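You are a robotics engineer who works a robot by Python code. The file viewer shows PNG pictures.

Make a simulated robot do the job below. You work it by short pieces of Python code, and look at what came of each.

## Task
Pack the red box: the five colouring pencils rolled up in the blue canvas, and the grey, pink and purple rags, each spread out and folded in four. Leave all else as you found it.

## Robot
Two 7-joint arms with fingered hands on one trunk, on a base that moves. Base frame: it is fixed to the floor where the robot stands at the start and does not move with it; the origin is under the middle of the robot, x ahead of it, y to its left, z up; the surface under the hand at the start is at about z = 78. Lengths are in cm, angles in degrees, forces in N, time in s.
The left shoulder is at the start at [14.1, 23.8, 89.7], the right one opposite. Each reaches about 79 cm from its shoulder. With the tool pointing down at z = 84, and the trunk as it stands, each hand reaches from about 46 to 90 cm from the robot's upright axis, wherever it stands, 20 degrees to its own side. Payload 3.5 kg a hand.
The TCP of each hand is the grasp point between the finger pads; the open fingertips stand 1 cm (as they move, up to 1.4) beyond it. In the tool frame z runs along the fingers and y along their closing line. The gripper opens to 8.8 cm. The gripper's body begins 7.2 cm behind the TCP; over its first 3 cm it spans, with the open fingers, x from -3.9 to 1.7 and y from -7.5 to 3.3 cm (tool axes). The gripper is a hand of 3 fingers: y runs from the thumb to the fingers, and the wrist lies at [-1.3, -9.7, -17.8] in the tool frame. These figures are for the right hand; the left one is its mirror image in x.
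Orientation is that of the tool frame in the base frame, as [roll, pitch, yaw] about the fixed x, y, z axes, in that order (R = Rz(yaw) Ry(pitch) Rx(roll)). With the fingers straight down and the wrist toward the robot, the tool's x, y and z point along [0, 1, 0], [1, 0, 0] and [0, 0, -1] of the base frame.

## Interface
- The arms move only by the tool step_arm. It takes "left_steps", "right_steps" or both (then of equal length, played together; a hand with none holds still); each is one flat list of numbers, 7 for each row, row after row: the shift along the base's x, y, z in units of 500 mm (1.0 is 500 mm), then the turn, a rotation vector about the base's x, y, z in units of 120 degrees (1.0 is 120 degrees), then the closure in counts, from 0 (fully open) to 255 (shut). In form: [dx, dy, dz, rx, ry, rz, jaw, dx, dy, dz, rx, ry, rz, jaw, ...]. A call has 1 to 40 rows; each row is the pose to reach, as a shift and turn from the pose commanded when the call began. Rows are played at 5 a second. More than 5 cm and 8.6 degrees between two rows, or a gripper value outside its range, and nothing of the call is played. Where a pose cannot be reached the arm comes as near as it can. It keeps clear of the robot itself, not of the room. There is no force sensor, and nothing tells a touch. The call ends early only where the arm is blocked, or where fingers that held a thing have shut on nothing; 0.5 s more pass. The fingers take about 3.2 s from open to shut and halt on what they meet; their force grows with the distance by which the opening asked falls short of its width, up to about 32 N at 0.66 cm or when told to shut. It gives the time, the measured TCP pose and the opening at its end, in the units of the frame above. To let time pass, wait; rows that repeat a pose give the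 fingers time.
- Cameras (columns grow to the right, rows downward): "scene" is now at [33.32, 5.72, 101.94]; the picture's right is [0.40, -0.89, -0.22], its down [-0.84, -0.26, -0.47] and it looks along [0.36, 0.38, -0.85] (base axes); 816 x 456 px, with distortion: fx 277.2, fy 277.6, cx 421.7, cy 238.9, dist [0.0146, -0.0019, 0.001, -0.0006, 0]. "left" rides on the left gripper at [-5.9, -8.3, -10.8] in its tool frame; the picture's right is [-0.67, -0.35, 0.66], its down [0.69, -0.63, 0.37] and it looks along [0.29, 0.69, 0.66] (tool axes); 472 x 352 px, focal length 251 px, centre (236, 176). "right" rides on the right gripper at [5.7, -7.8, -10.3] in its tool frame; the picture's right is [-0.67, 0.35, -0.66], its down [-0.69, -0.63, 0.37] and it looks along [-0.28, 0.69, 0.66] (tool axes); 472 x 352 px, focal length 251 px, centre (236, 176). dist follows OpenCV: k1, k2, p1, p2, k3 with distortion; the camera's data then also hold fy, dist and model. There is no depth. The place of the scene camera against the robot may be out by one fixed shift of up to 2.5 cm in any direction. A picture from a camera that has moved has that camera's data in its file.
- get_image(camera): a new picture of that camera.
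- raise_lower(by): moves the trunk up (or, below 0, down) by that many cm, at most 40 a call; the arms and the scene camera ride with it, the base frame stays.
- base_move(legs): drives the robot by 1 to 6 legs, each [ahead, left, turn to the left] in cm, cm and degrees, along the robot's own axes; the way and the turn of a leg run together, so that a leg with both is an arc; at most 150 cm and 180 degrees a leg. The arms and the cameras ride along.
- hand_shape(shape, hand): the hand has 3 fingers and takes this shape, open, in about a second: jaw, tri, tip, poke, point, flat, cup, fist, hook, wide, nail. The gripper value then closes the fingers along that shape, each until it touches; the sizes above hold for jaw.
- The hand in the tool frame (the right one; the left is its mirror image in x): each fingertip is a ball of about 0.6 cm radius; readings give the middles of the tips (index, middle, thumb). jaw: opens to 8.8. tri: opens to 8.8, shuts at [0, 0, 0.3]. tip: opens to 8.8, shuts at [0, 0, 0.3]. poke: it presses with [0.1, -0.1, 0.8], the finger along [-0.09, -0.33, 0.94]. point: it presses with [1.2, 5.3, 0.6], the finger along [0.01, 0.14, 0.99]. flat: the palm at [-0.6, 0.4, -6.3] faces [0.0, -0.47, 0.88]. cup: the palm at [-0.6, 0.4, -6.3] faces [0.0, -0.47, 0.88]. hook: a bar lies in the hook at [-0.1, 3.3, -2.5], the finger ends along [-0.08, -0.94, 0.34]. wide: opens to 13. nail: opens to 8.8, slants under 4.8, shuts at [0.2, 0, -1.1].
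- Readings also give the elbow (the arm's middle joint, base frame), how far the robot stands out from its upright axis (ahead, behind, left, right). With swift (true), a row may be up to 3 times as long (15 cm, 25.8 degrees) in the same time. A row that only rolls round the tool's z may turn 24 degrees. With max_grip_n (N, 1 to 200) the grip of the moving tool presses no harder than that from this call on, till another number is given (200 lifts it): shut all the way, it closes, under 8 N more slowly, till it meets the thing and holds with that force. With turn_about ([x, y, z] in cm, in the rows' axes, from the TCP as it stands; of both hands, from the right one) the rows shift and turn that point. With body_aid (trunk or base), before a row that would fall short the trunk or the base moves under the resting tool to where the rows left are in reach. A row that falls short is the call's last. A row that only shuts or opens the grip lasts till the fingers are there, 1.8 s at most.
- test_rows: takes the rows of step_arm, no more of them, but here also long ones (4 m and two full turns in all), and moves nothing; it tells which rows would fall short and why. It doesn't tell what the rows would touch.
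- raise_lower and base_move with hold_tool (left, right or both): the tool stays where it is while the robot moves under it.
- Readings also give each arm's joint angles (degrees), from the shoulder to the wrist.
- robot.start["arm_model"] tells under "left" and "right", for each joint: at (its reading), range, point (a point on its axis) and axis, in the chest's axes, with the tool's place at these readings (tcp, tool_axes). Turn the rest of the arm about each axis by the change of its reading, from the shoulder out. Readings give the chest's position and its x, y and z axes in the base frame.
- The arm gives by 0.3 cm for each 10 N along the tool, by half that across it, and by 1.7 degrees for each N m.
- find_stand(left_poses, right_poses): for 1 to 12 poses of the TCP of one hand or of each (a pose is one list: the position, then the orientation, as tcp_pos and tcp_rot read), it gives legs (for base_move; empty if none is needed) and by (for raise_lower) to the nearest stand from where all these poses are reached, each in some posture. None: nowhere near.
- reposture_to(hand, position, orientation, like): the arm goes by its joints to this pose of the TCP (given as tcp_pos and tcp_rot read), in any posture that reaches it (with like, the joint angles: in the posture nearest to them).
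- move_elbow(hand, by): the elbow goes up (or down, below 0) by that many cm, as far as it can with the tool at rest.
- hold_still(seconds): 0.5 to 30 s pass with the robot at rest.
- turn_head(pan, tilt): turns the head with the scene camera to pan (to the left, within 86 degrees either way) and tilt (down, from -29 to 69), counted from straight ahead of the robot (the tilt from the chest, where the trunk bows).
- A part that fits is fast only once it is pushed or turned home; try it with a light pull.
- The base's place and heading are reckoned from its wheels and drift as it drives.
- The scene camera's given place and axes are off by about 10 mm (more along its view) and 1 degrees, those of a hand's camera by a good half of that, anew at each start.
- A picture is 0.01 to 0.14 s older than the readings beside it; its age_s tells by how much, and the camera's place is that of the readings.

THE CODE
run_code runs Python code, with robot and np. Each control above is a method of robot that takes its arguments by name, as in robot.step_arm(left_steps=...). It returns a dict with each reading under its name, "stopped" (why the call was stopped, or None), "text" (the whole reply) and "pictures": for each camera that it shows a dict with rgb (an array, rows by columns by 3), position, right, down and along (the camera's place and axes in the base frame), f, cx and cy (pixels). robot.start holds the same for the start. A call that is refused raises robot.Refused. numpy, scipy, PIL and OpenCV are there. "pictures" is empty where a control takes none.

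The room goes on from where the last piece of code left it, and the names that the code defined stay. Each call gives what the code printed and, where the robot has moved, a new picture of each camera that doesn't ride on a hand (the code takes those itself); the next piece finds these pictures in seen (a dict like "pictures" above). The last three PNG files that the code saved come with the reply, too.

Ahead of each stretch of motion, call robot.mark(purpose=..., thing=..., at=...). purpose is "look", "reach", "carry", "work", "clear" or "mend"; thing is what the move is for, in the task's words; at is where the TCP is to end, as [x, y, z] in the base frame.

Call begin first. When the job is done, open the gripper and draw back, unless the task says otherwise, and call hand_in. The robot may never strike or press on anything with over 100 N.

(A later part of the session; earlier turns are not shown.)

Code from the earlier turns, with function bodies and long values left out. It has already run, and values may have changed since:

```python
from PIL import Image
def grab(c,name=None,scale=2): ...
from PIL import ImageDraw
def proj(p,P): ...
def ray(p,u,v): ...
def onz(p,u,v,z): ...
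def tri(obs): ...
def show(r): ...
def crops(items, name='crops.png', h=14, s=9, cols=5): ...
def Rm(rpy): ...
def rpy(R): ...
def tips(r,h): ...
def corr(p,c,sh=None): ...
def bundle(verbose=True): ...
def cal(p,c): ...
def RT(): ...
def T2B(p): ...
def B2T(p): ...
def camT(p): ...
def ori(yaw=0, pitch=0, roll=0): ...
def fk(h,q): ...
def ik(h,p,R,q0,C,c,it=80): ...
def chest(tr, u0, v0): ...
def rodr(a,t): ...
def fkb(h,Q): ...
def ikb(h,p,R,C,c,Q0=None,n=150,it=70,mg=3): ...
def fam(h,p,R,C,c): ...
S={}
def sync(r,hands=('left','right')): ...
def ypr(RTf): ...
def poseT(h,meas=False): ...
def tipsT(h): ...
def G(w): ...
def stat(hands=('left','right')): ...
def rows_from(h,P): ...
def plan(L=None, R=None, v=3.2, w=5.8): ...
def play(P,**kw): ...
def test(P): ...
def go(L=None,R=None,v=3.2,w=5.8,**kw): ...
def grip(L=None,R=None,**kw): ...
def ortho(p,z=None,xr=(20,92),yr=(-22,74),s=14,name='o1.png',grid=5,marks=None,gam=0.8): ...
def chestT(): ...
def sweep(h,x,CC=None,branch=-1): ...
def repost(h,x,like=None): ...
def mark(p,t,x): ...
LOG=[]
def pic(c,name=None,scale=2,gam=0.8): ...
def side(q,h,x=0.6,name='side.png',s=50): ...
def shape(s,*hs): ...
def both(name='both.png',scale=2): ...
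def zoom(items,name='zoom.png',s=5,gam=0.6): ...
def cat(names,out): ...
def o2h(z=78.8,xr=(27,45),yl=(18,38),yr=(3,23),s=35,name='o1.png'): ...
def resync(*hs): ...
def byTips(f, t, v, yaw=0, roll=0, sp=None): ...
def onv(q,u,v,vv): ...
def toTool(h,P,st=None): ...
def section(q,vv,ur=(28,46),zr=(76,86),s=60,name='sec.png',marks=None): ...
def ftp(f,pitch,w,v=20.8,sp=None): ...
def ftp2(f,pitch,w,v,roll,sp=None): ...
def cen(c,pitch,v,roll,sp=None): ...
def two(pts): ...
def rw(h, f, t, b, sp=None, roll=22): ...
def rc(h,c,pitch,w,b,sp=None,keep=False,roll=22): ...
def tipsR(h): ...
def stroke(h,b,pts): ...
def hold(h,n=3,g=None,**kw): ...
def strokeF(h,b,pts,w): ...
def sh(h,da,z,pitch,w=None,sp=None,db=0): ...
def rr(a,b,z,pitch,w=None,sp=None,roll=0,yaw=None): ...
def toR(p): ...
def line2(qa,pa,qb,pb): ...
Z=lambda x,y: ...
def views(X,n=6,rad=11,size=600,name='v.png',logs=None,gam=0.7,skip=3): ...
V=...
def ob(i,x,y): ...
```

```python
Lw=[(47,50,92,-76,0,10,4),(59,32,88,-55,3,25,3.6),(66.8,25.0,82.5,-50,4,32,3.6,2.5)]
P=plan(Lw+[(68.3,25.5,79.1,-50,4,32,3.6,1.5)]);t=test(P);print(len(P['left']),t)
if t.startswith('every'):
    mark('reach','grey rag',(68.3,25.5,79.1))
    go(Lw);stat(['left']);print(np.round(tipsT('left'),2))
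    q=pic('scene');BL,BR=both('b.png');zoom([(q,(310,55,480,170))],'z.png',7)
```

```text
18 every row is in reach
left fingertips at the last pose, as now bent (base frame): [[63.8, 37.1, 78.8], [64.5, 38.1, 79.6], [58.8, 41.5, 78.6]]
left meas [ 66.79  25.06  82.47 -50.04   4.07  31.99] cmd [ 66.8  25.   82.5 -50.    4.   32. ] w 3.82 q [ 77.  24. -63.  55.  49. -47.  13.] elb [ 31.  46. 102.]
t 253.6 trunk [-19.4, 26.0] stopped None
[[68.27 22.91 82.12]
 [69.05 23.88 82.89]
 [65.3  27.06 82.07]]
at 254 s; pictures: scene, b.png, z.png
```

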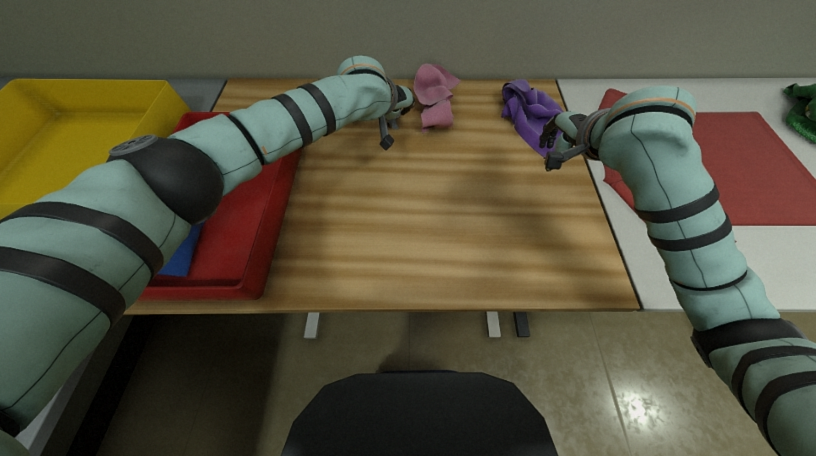

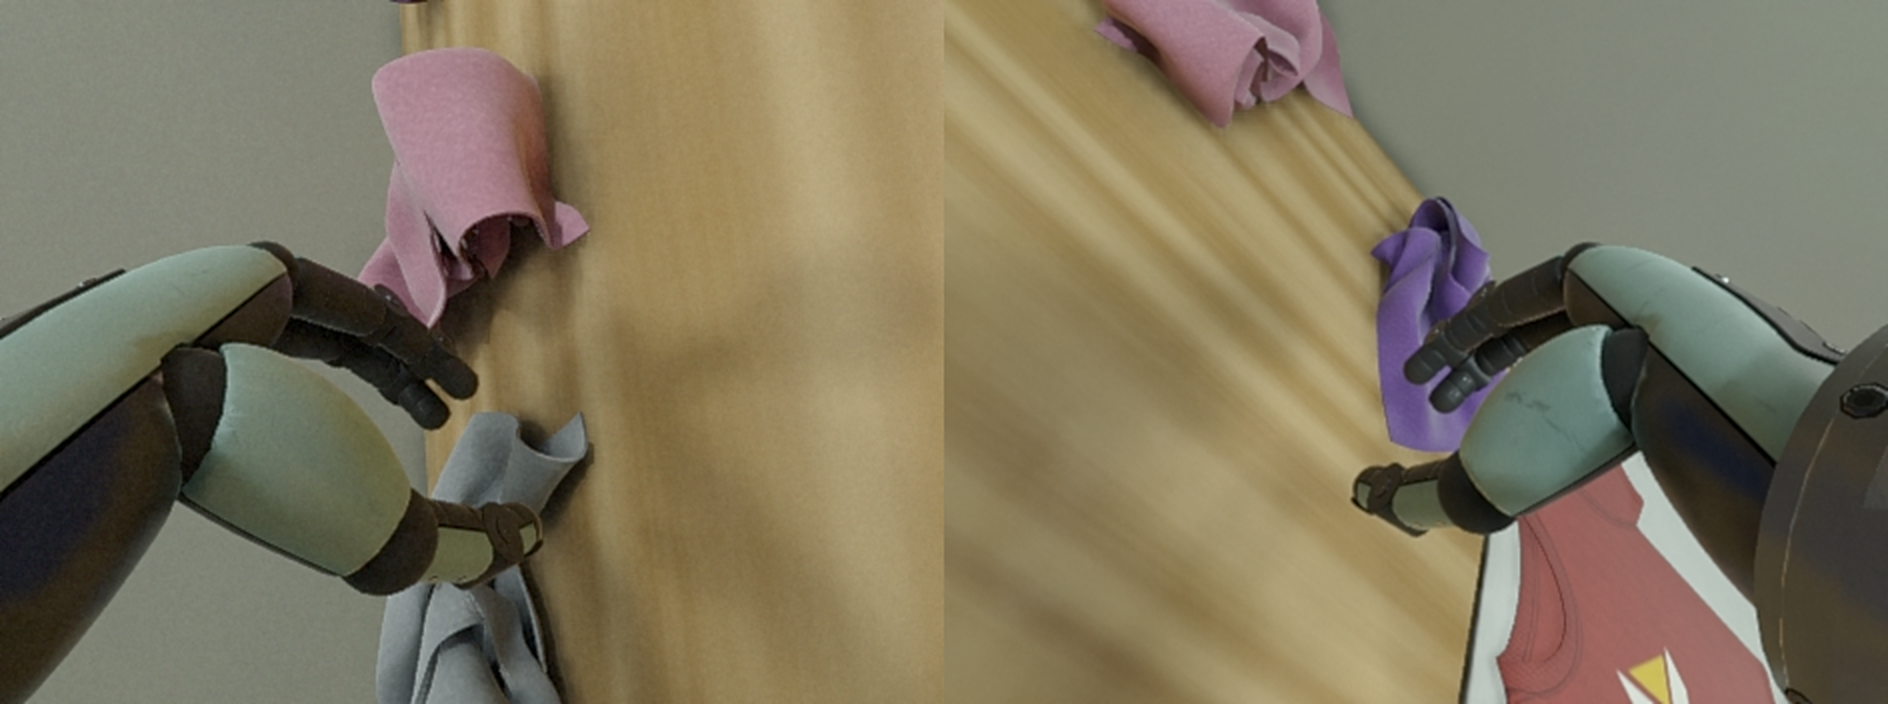

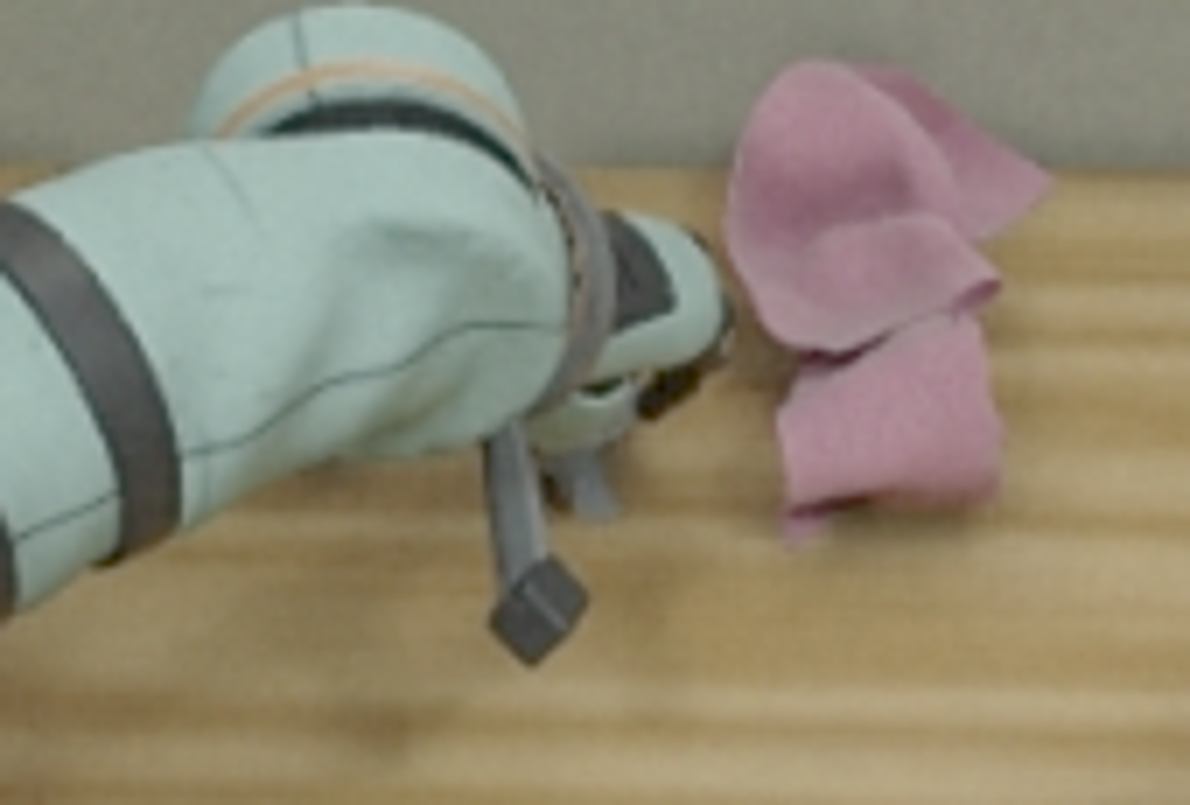

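```python
def tipsAt(h,x,w=None):
    # predicted tip centres for waypoint x
    w=x[6] if w is None else w;sx=-1 if h=='left' else 1
    tl=np.array([[.5*sx,w/2+.6,.3],[-.95*sx,w/2+.6,.28],[0,-w/2-.65,.25]])
    return np.array(x[:3])+tl@ori(*x[3:6]).T
def over(q,pts,box=None,s=4,name='z.png',r=0.6,gam=0.7,cols=None):
    H,W=q['rgb'].shape[:2];box=box or (0,0,W,H)
    im=Image.fromarray((255*(q['rgb'][box[1]:box[3],box[0]:box[2]]/255.)**gam).astype(np.uint8));im=im.resize((int(im.width*s),int(im.height*s)),Image.BICUBIC);D=ImageDraw.Draw(im)
    for i,p in enumerate(pts):
        p=np.array(p,float);uv=(proj(q,p[None])[0]-box[:2])*s;rr_=r*q['f']/((p-q['position'])@q['along'])*s
        D.ellipse([uv[0]-rr_,uv[1]-rr_,uv[0]+rr_,uv[1]+rr_],outline=(cols[i] if cols else (0,255,255)),width=2)
    if name: im.save(name)
    return im
x=(68.3,25.5,79.1,-50,4,32,3.6)
T=tipsAt('left',x);print(np.round(T,2))
print(onz(BL,290.5,206,78.3),onz(BL,293,226,78.5))
over(BL,list(T)+[(67.65,24.36,78.29)],(180,150,340,310),6)
ortho(BL,z=78.6,xr=(62,78),yr=(18,34),s=50,name='o1.png',grid=1,marks=list(T))
```

```text
[[69.66 23.47 78.75]
 [70.56 24.29 79.53]
 [66.84 27.45 78.72]]
[67.29 24.19 78.3 ] [66.96 25.49 78.5 ]
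at 254 s; pictures: z.png, o1.png
```

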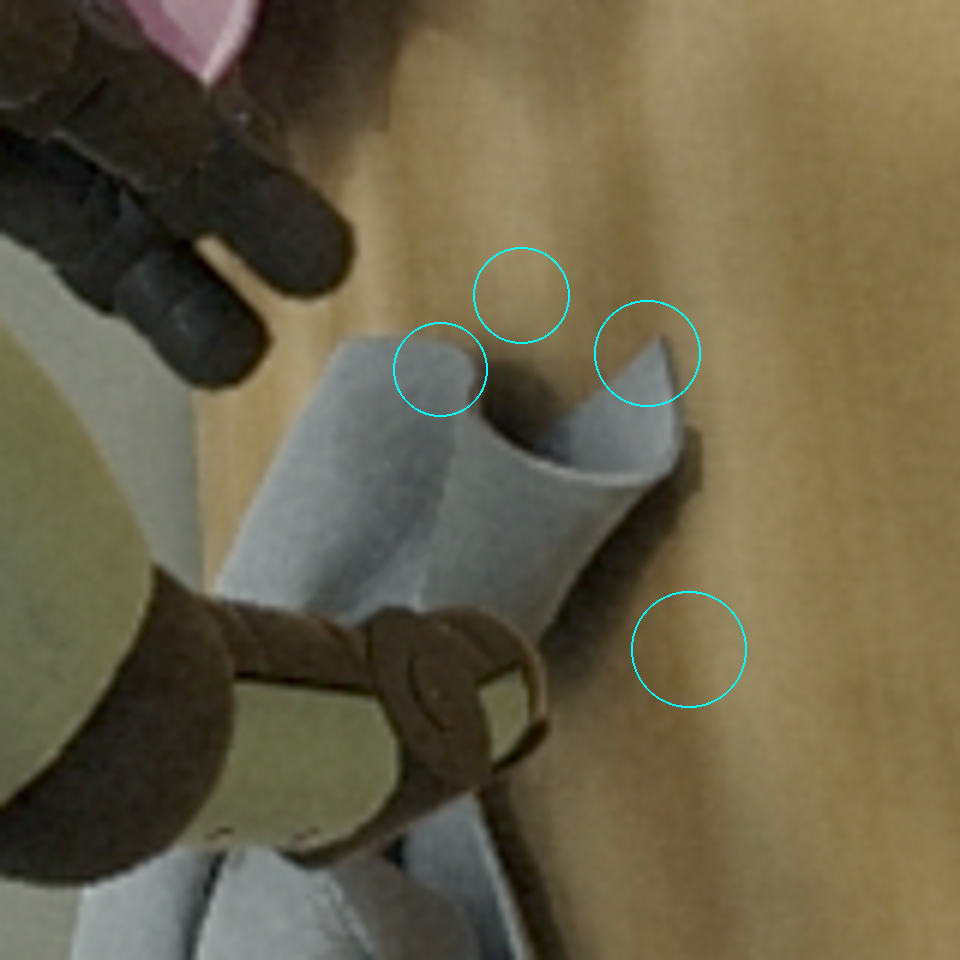

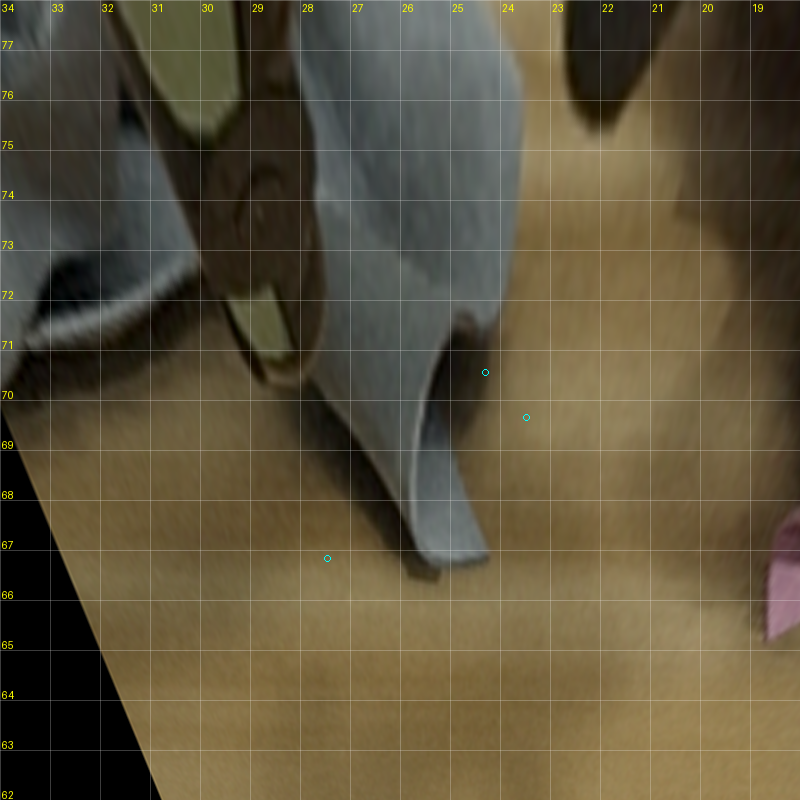

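```python
go([(67.9,25.3,80.3,-54,4,32,3.7,1.5),(68.05,25.45,79.05,-55,4,32,3.7,1.2)]);stat(['left']);print(np.round(tipsT('left'),2))
B0=pic('left')
grip(L=0,max_grip_n=20);stat(['left']);print(S['left_fingertips'])
BL=pic('left');zoom([(B0,(170,130,340,310)),(BL,(170,130,340,310))],'z.png',5)
```

```text
left meas [ 68.09  25.55  79.2  -54.89   3.98  32.09] cmd [ 68.05  25.45  79.05 -55.     4.    32.  ] w 3.82 q [ 77.  20. -65.  42.  57. -35.  -5.] elb [ 31.  44. 101.]
t 254.5 trunk [-19.4, 26.0] stopped None
[[69.38 23.29 78.85]
 [70.24 24.19 79.62]
 [66.82 27.67 78.93]]
left meas [ 68.18  25.53  79.34 -54.92   4.32  32.2 ] cmd [ 68.05  25.45  79.05 -55.     4.    32.  ] w 0.0 q [ 77.  20. -65.  42.  57. -34.  -5.] elb [ 31.  44. 102.]
t 257.3 trunk [-19.4, 26.0] stopped None
[[-0.55, 0.46, 0.37], [0.86, 0.34, 0.54], [0.12, -0.55, 0.46]]
at 257 s; pictures: scene, z.png
```

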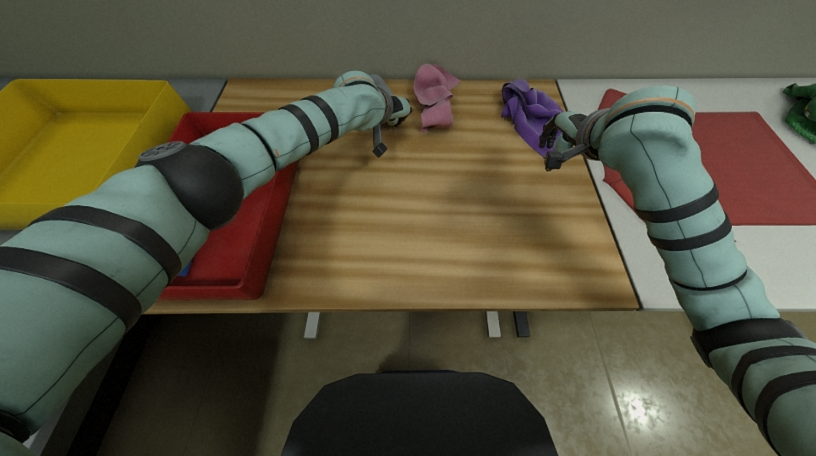

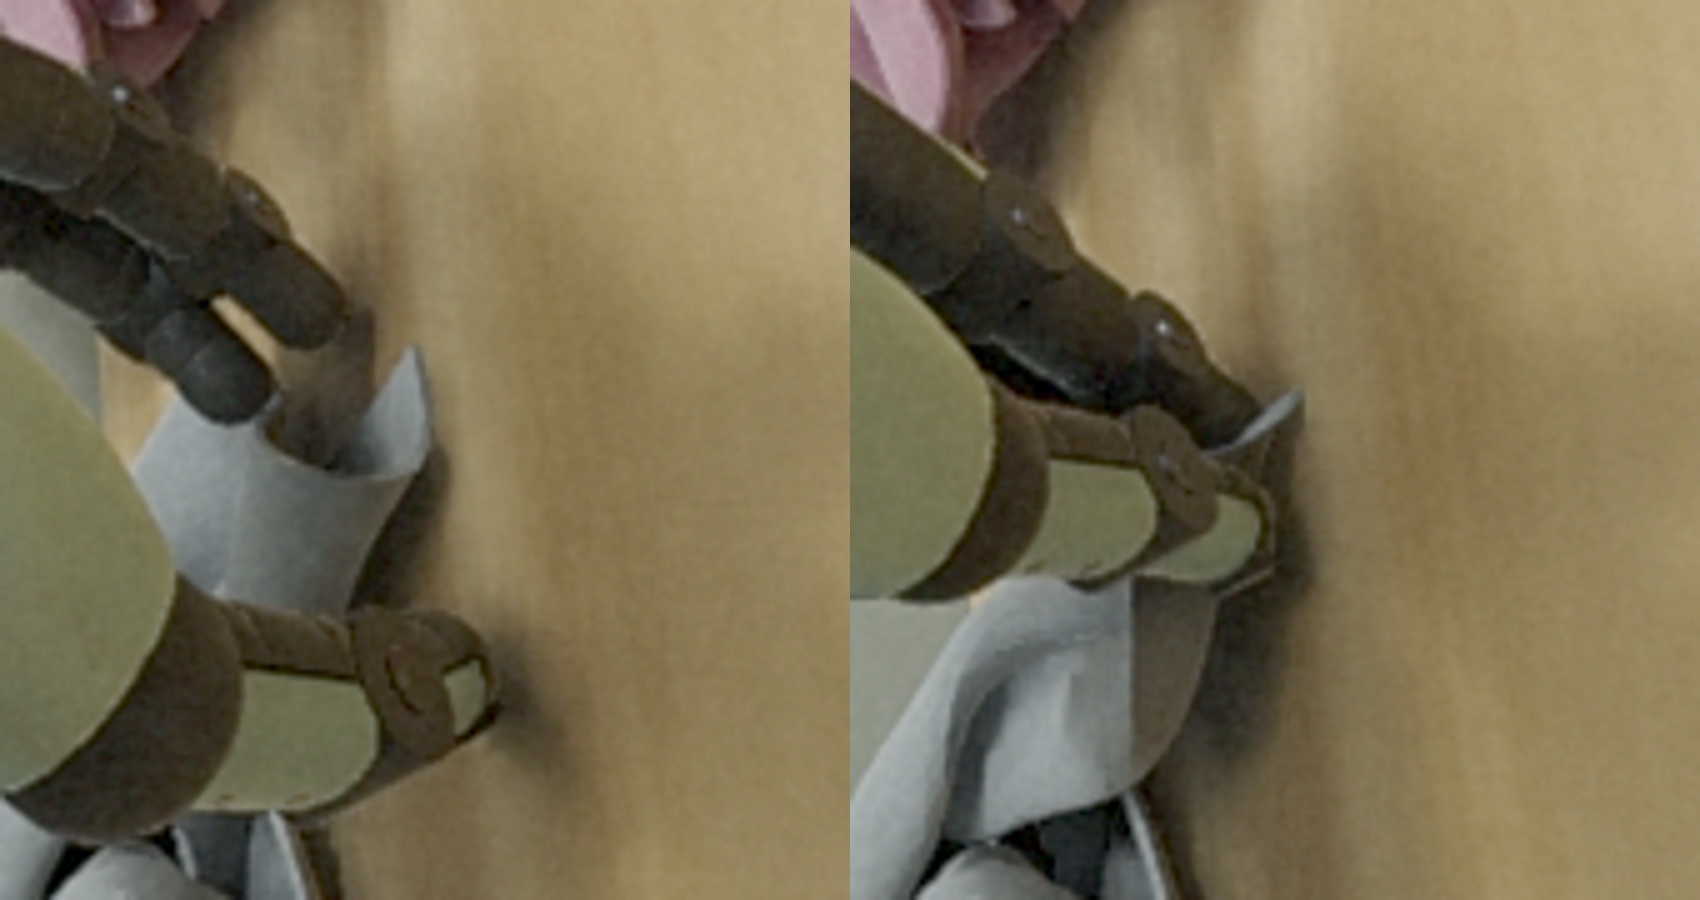

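```python
print(q['position'],q['along'])
Lw=[(67,26.3,82,-52,4,28,None,1.8),(61,29,96,-42,10,12,None),(53,27,112,-32,22,-5,None),(50,25,121,-28,30,-12,None)]
P=plan(Lw,v=3.6);t=test(P);print(len(P['left']),t)
if t.startswith('every'):
    mark('work','grey rag',Lw[-1])
    play(P);stat(['left'])
    r=robot.turn_head(pan=0,tilt=36);S.update({k:v for k,v in r.items() if k!='pictures'})
    q=pic('scene','s.png');BL,BR=both('b.png')
```

```text
[ 11.7   19.42 125.65] [ 0.47 -0.01 -0.88]
14 every row is in reach
left fingertips at the last pose, as now bent (base frame): [[44.0, 34.3, 121.0], [44.4, 35.6, 120.6], [43.4, 35.1, 120.4]]
left meas [ 49.99  25.06 120.98 -28.04  29.97 -11.8 ] cmd [ 50.  25. 121. -28.  30. -12.] w 0.0 q [ 93.  61. -42. 108.  88. -70.  66.] elb [ 27.  61. 117.]
t 261.0 trunk [-19.4, 26.0] stopped None
at 263 s; pictures: scene, s.png, b.png
```

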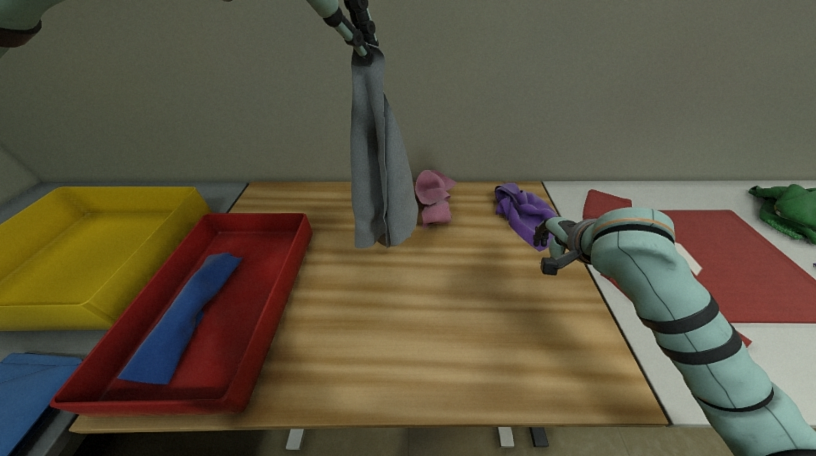

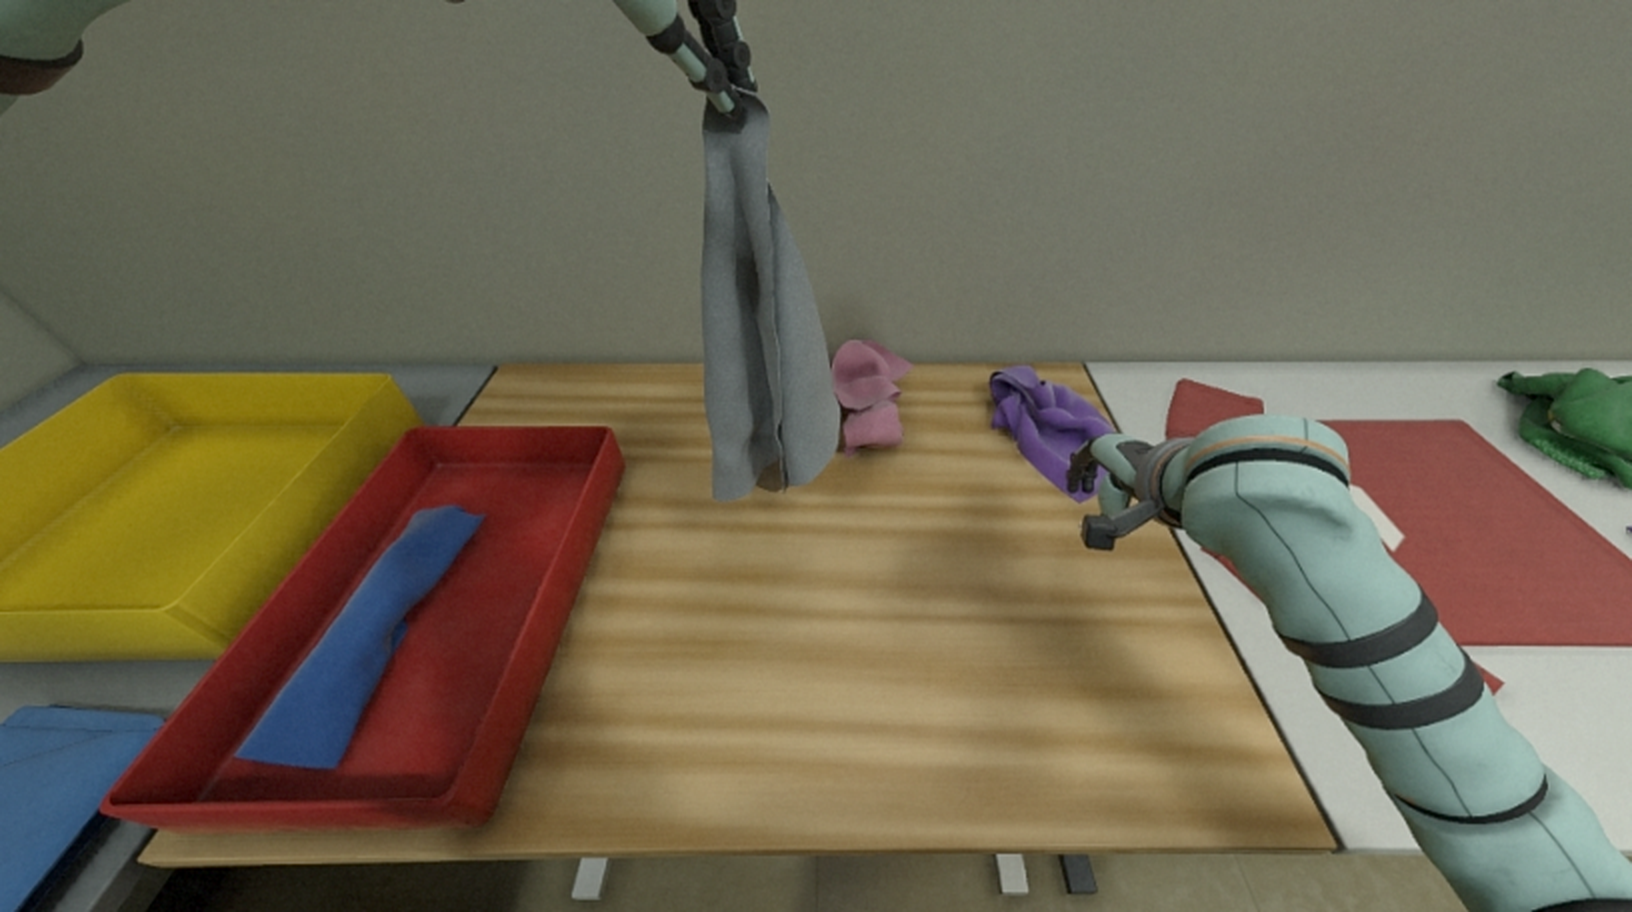

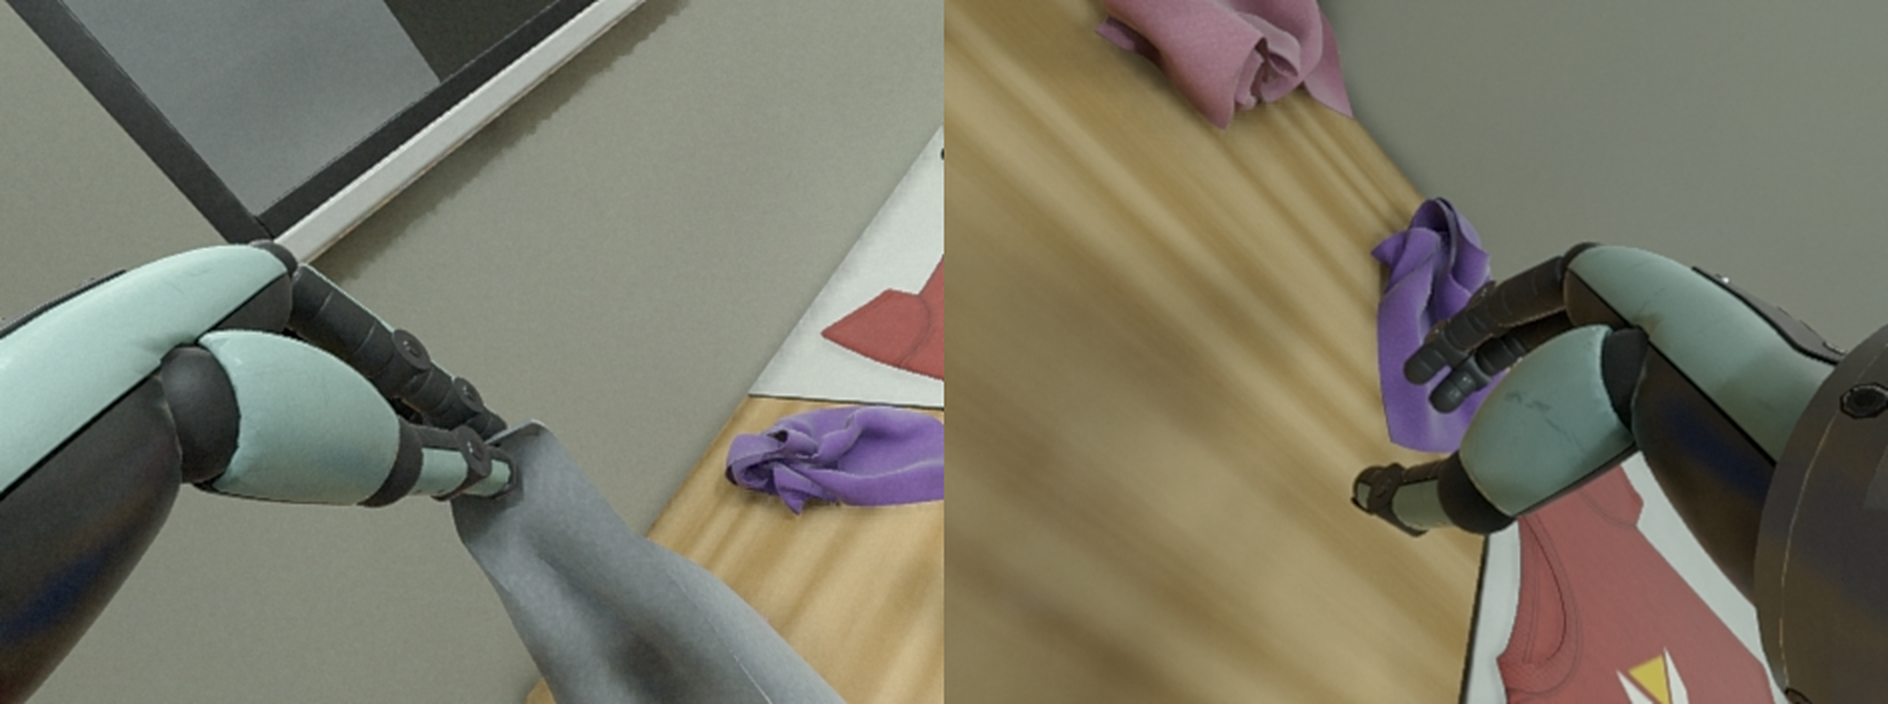

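```python
q=pic('scene');qq=[pic('scene') for _ in range(5)]
def avg(qs):
    a=dict(qs[-1]);a['rgb']=np.mean([x['rgb'].astype(float) for x in qs],0).round().astype(np.uint8);return a
print([np.abs(x['rgb'][100:250,345:420].astype(float)-q['rgb'][100:250,345:420]).mean().round(2) for x in qq])
qa=avg(qq+[q])
zoom([(qa,(335,30,435,260)),(qa,(345,190,425,260))],'z.png',5)
zoom([(qa,(345,190,425,260))],'z2.png',14,gam=0.5)
def onu(p,x,y,u): d=ray(p,x,y);return p['position']+d*(u-p['position'][0])/d[0]
for nm,(x,y) in dict(top=(372,47),botL=(360,249),mid=(392,245),right=(419,215)).items(): print(nm,[np.round(onu(q,x,y,u),1) for u in (46,50,54)])
```

```text
[np.float64(1.52), np.float64(1.54), np.float64(1.53), np.float64(1.53), np.float64(1.51)]
top [array([ 46. ,  23.9, 121.7]), array([ 50. ,  24.4, 120.8]), array([ 54.,  25., 120.])]
botL [array([46. , 29.5, 92.7]), array([50. , 30.8, 88.3]), array([54. , 32.1, 83.8])]
mid [array([46. , 24. , 93.7]), array([50. , 24.6, 89.4]), array([54. , 25.2, 85. ])]
right [array([ 46. ,  19.4, 100.4]), array([50. , 19.4, 96.9]), array([54. , 19.4, 93.4])]
at 266 s; pictures: z.png, z2.png
```

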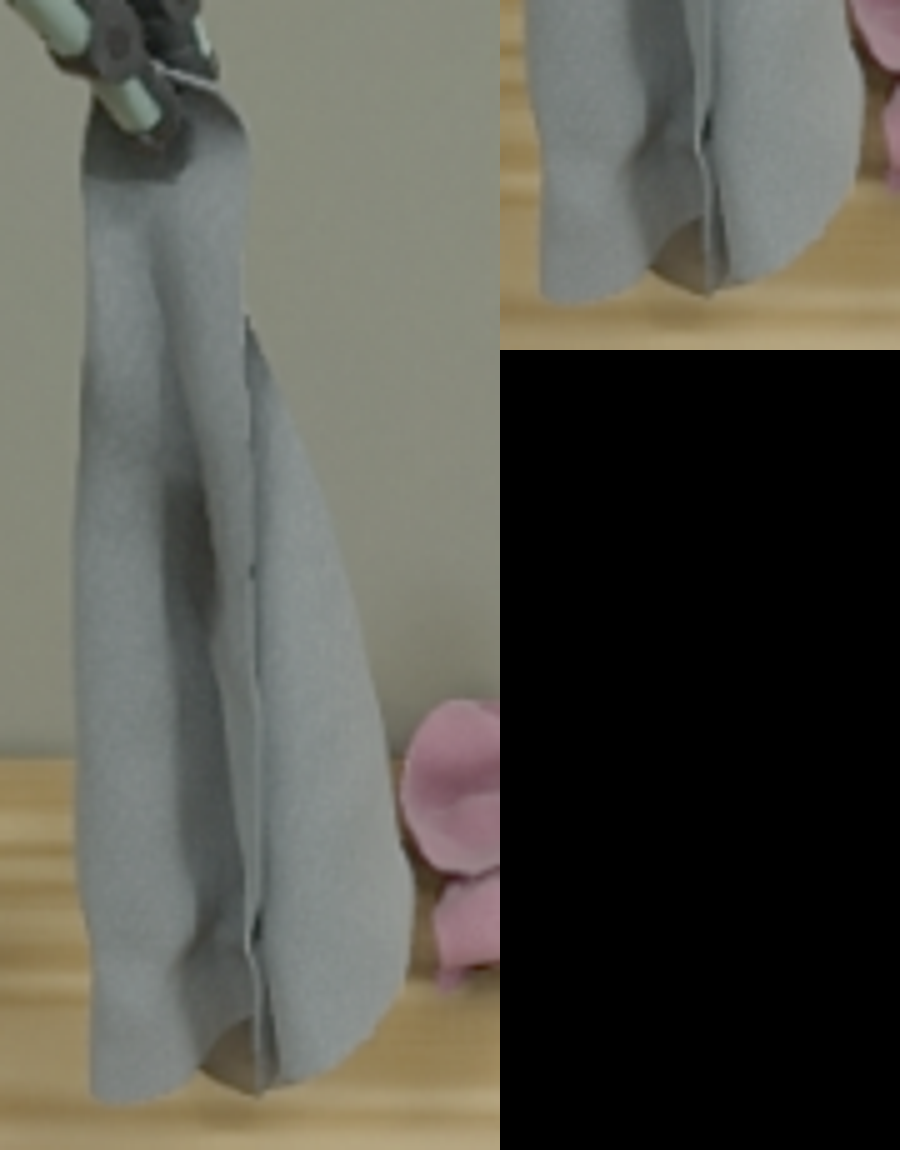

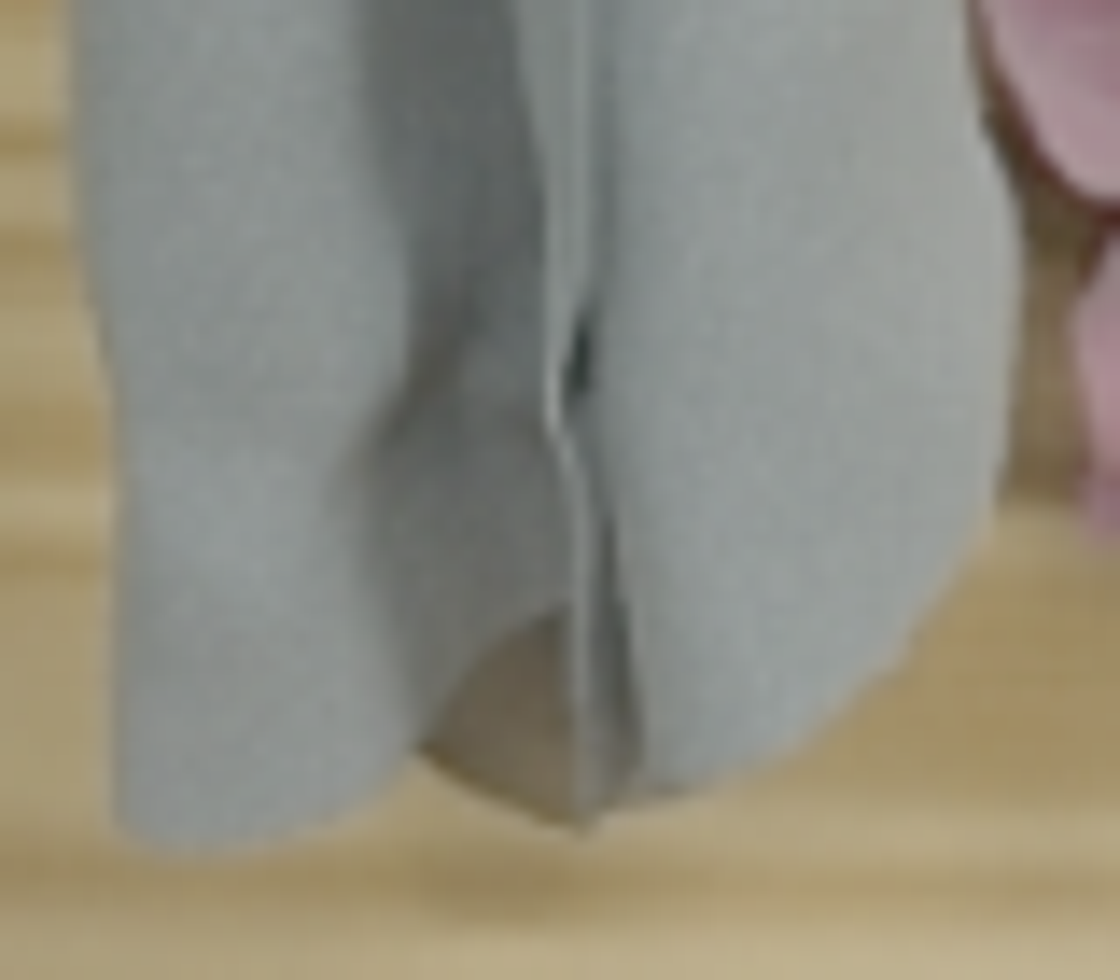

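```python
for x in [(46.9,22.5,93,-38,0,80),(46.9,22.5,93,-20,0,80),(46.9,22.5,93,-38,0,65)]: sweep('right',x)
for x in [(50,25,121,15,30,-12),(50,22,121,30,30,-12)]: sweep('left',x)
Lw=[(50,24,121,-5,30,-12,None),(50,23,121,18,30,-12,None)]
Rw=[(45,4,92,-15,5,40,4.5),(42.6,14.5,93.5,-35,0,78,4.5)]
P=plan(Lw,Rw);print(len(P['left']),test(P))
```

```text
right (46.9, 22.5, 93, -38, 0, 80)
   [ 7. -0. 82.] [ 19.  -4. -29. 114. -15. -53. 122.]
   [ 19. -12.  87.] [ 41.  23. -52. 115.  -9. -76. 169.]
   [ 25. -14.  94.] [  56.   32.  -67.  116.   -0.  -88. -169.]
   [ 30. -13. 103.] [  78.   37.  -91.  116.   13. -100. -141.]
   [ 33.  -9. 111.] [  96.   34. -109.  116.   24. -106. -119.]
   [ 33.  -4. 116.] [ 108.   28. -121.  115.   32. -108. -105.]
   [ 31.   2. 121.] [ 120.   17. -135.  115.   41. -107.  -87.]
right (46.9, 22.5, 93, -20, 0, 80)
   [ 8. -1. 82.] [ 20.  -3. -18. 113.  25. -49.  86.]
   [ 17. -14.  86.] [ 35.  26. -40. 114.   5. -47. 138.]
   [ 21. -17.  91.] [ 45.  35. -52. 115.  -2. -50. 161.]
   [ 26. -19.  99.] [  63.   45.  -74.  115.   -7.  -59. -169.]
   [ 30. -17. 107.] [  83.   46.  -96.  115.   -7.  -69. -145.]
   [ 31. -14. 112.] [  94.   44. -109.  115.   -4.  -75. -131.]
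   [ 32. -10. 117.] [ 106.   38. -124.  115.    0.  -82. -114.]
   [ 32.  -3. 121.] [ 118.   27. -138.  114.    7.  -89.  -95.]
right (46.9, 22.5, 93, -38, 0, 65)
   [11.  1. 83.] [ 26.  -6. -28. 116.  -2. -78. 118.]
   [19. -9. 87.] [ 42.  17. -44. 117.  10. -91. 152.]
   [ 24. -12.  91.] [ 52.  26. -55. 117.  17. -96. 168.]
   [ 29. -13. 100.] [  69.   35.  -73.  118.   26. -100. -169.]
   [ 31. -13. 105.] [  81.   38.  -84.  118.   31. -101. -157.]
   [ 32. -11. 110.] [  92.   37.  -97.  118.   36. -100. -144.]
   [ 33.  -9. 115.] [ 103.   35. -107.  118.   39.  -99. -134.]
   [ 32.  -3. 122.] [ 119.   27. -124.  118.   43.  -93. -117.]
   [ 27.   7. 127.] [ 136.   11. -141.  117.   46.  -83.  -96.]
left (50, 25, 121, 15, 30, -12)
   [ 27.  28. 103.] [  83.  -15.    7.  108.   17. -136.   66.]
   [ 33.  43. 108.] [  87.   20.  -21.  108.   75. -157.  121.]
   [ 33.  47. 112.] [  92.   31.  -31.  108.   82. -149.  128.]
   [ 32.  51. 117.] [  99.   41.  -43.  109.   85. -137.  130.]
   [ 30.  52. 122.] [ 108.   48.  -55.  109.   87. -125.  132.]
   [ 25.  53. 130.] [ 129.   55.  -83.  109.   88. -102.  133.]
   [ 21.  51. 136.] [ 148.   54. -107.  109.   88.  -83.  134.]
   [ 15.  46. 141.] [ 167.   44. -132.  109.   89.  -60.  134.]
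left (50, 22, 121, 30, 30, -12)
   [ 26.  25. 104.] [  87.  -20.    2.   96.   -2. -135.   76.]
   [ 32.  45. 121.] [ 111.   33.  -55.   98.  105. -161.  163.]
   [ 29.  46. 127.] [ 122.   39.  -71.   98.  102. -139.  156.]
   [ 25.  45. 133.] [ 138.   41.  -91.   98.  102. -117.  151.]
   [ 21.  43. 137.] [ 151.   39. -108.   98.  104.  -99.  148.]
15 every row is in reach
left fingertips at the last pose, as now bent (base frame): [[44.8, 32.8, 120.9], [44.0, 34.0, 120.4], [43.7, 32.7, 120.3]]
right fingertips at the last pose, as now bent (base frame): [[40.9, 22.6, 94.0], [40.8, 22.3, 92.6], [36.5, 24.2, 93.5]]
at 266 s; pictures: scene
```

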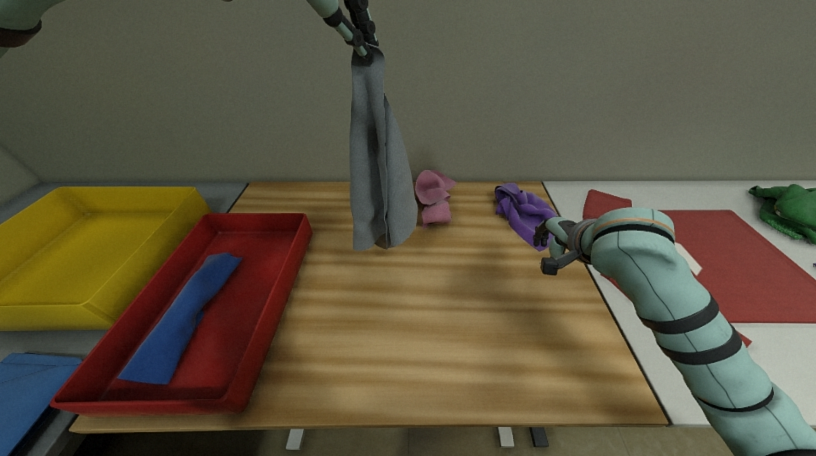

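```python
Lw=[(50,23,121,-5,30,-12,None),(50,21,121,16,30,-12,None)]
Rw=[(45,2,92,-15,5,40,4.5),(42,10.5,94,-33,0,76,4.5)]
P=plan(Lw,Rw);t=test(P);print(len(P['left']),t)
if t.startswith('every'):
    mark('reach','grey rag',(47,18.5,93))
    play(P);stat()
    q=pic('scene','s.png');BL,BR=both('b.png');zoom([(q,(340,150,470,290))],'z.png',8)
```

```text
14 every row is in reach
left fingertips at the last pose, as now bent (base frame): [[45.2, 30.8, 120.9], [44.4, 32.0, 120.4], [44.1, 30.8, 120.3]]
right fingertips at the last pose, as now bent (base frame): [[41.2, 18.6, 94.5], [41.1, 18.3, 93.1], [36.7, 20.1, 94.0]]
left meas [ 50.05  21.01 121.02  16.19  30.04 -12.04] cmd [ 50.  21. 121.  16.  30. -12.] w 0.0 q [ 118.   44.  -66.  104.   89. -123.  138.] elb [ 29.  49. 126.]
right meas [ 41.96  10.54  94.09 -33.18   0.19  75.9 ] cmd [ 42.   10.5  94.  -33.   -0.   76. ] w 4.41 q [  8.   9. -15. 136.  19. -61. 103.] elb [ 2. -8. 81.]
t 269.1 trunk [-19.4, 26.0] stopped None
at 270 s; pictures: scene, s.png, b.png, z.png
```

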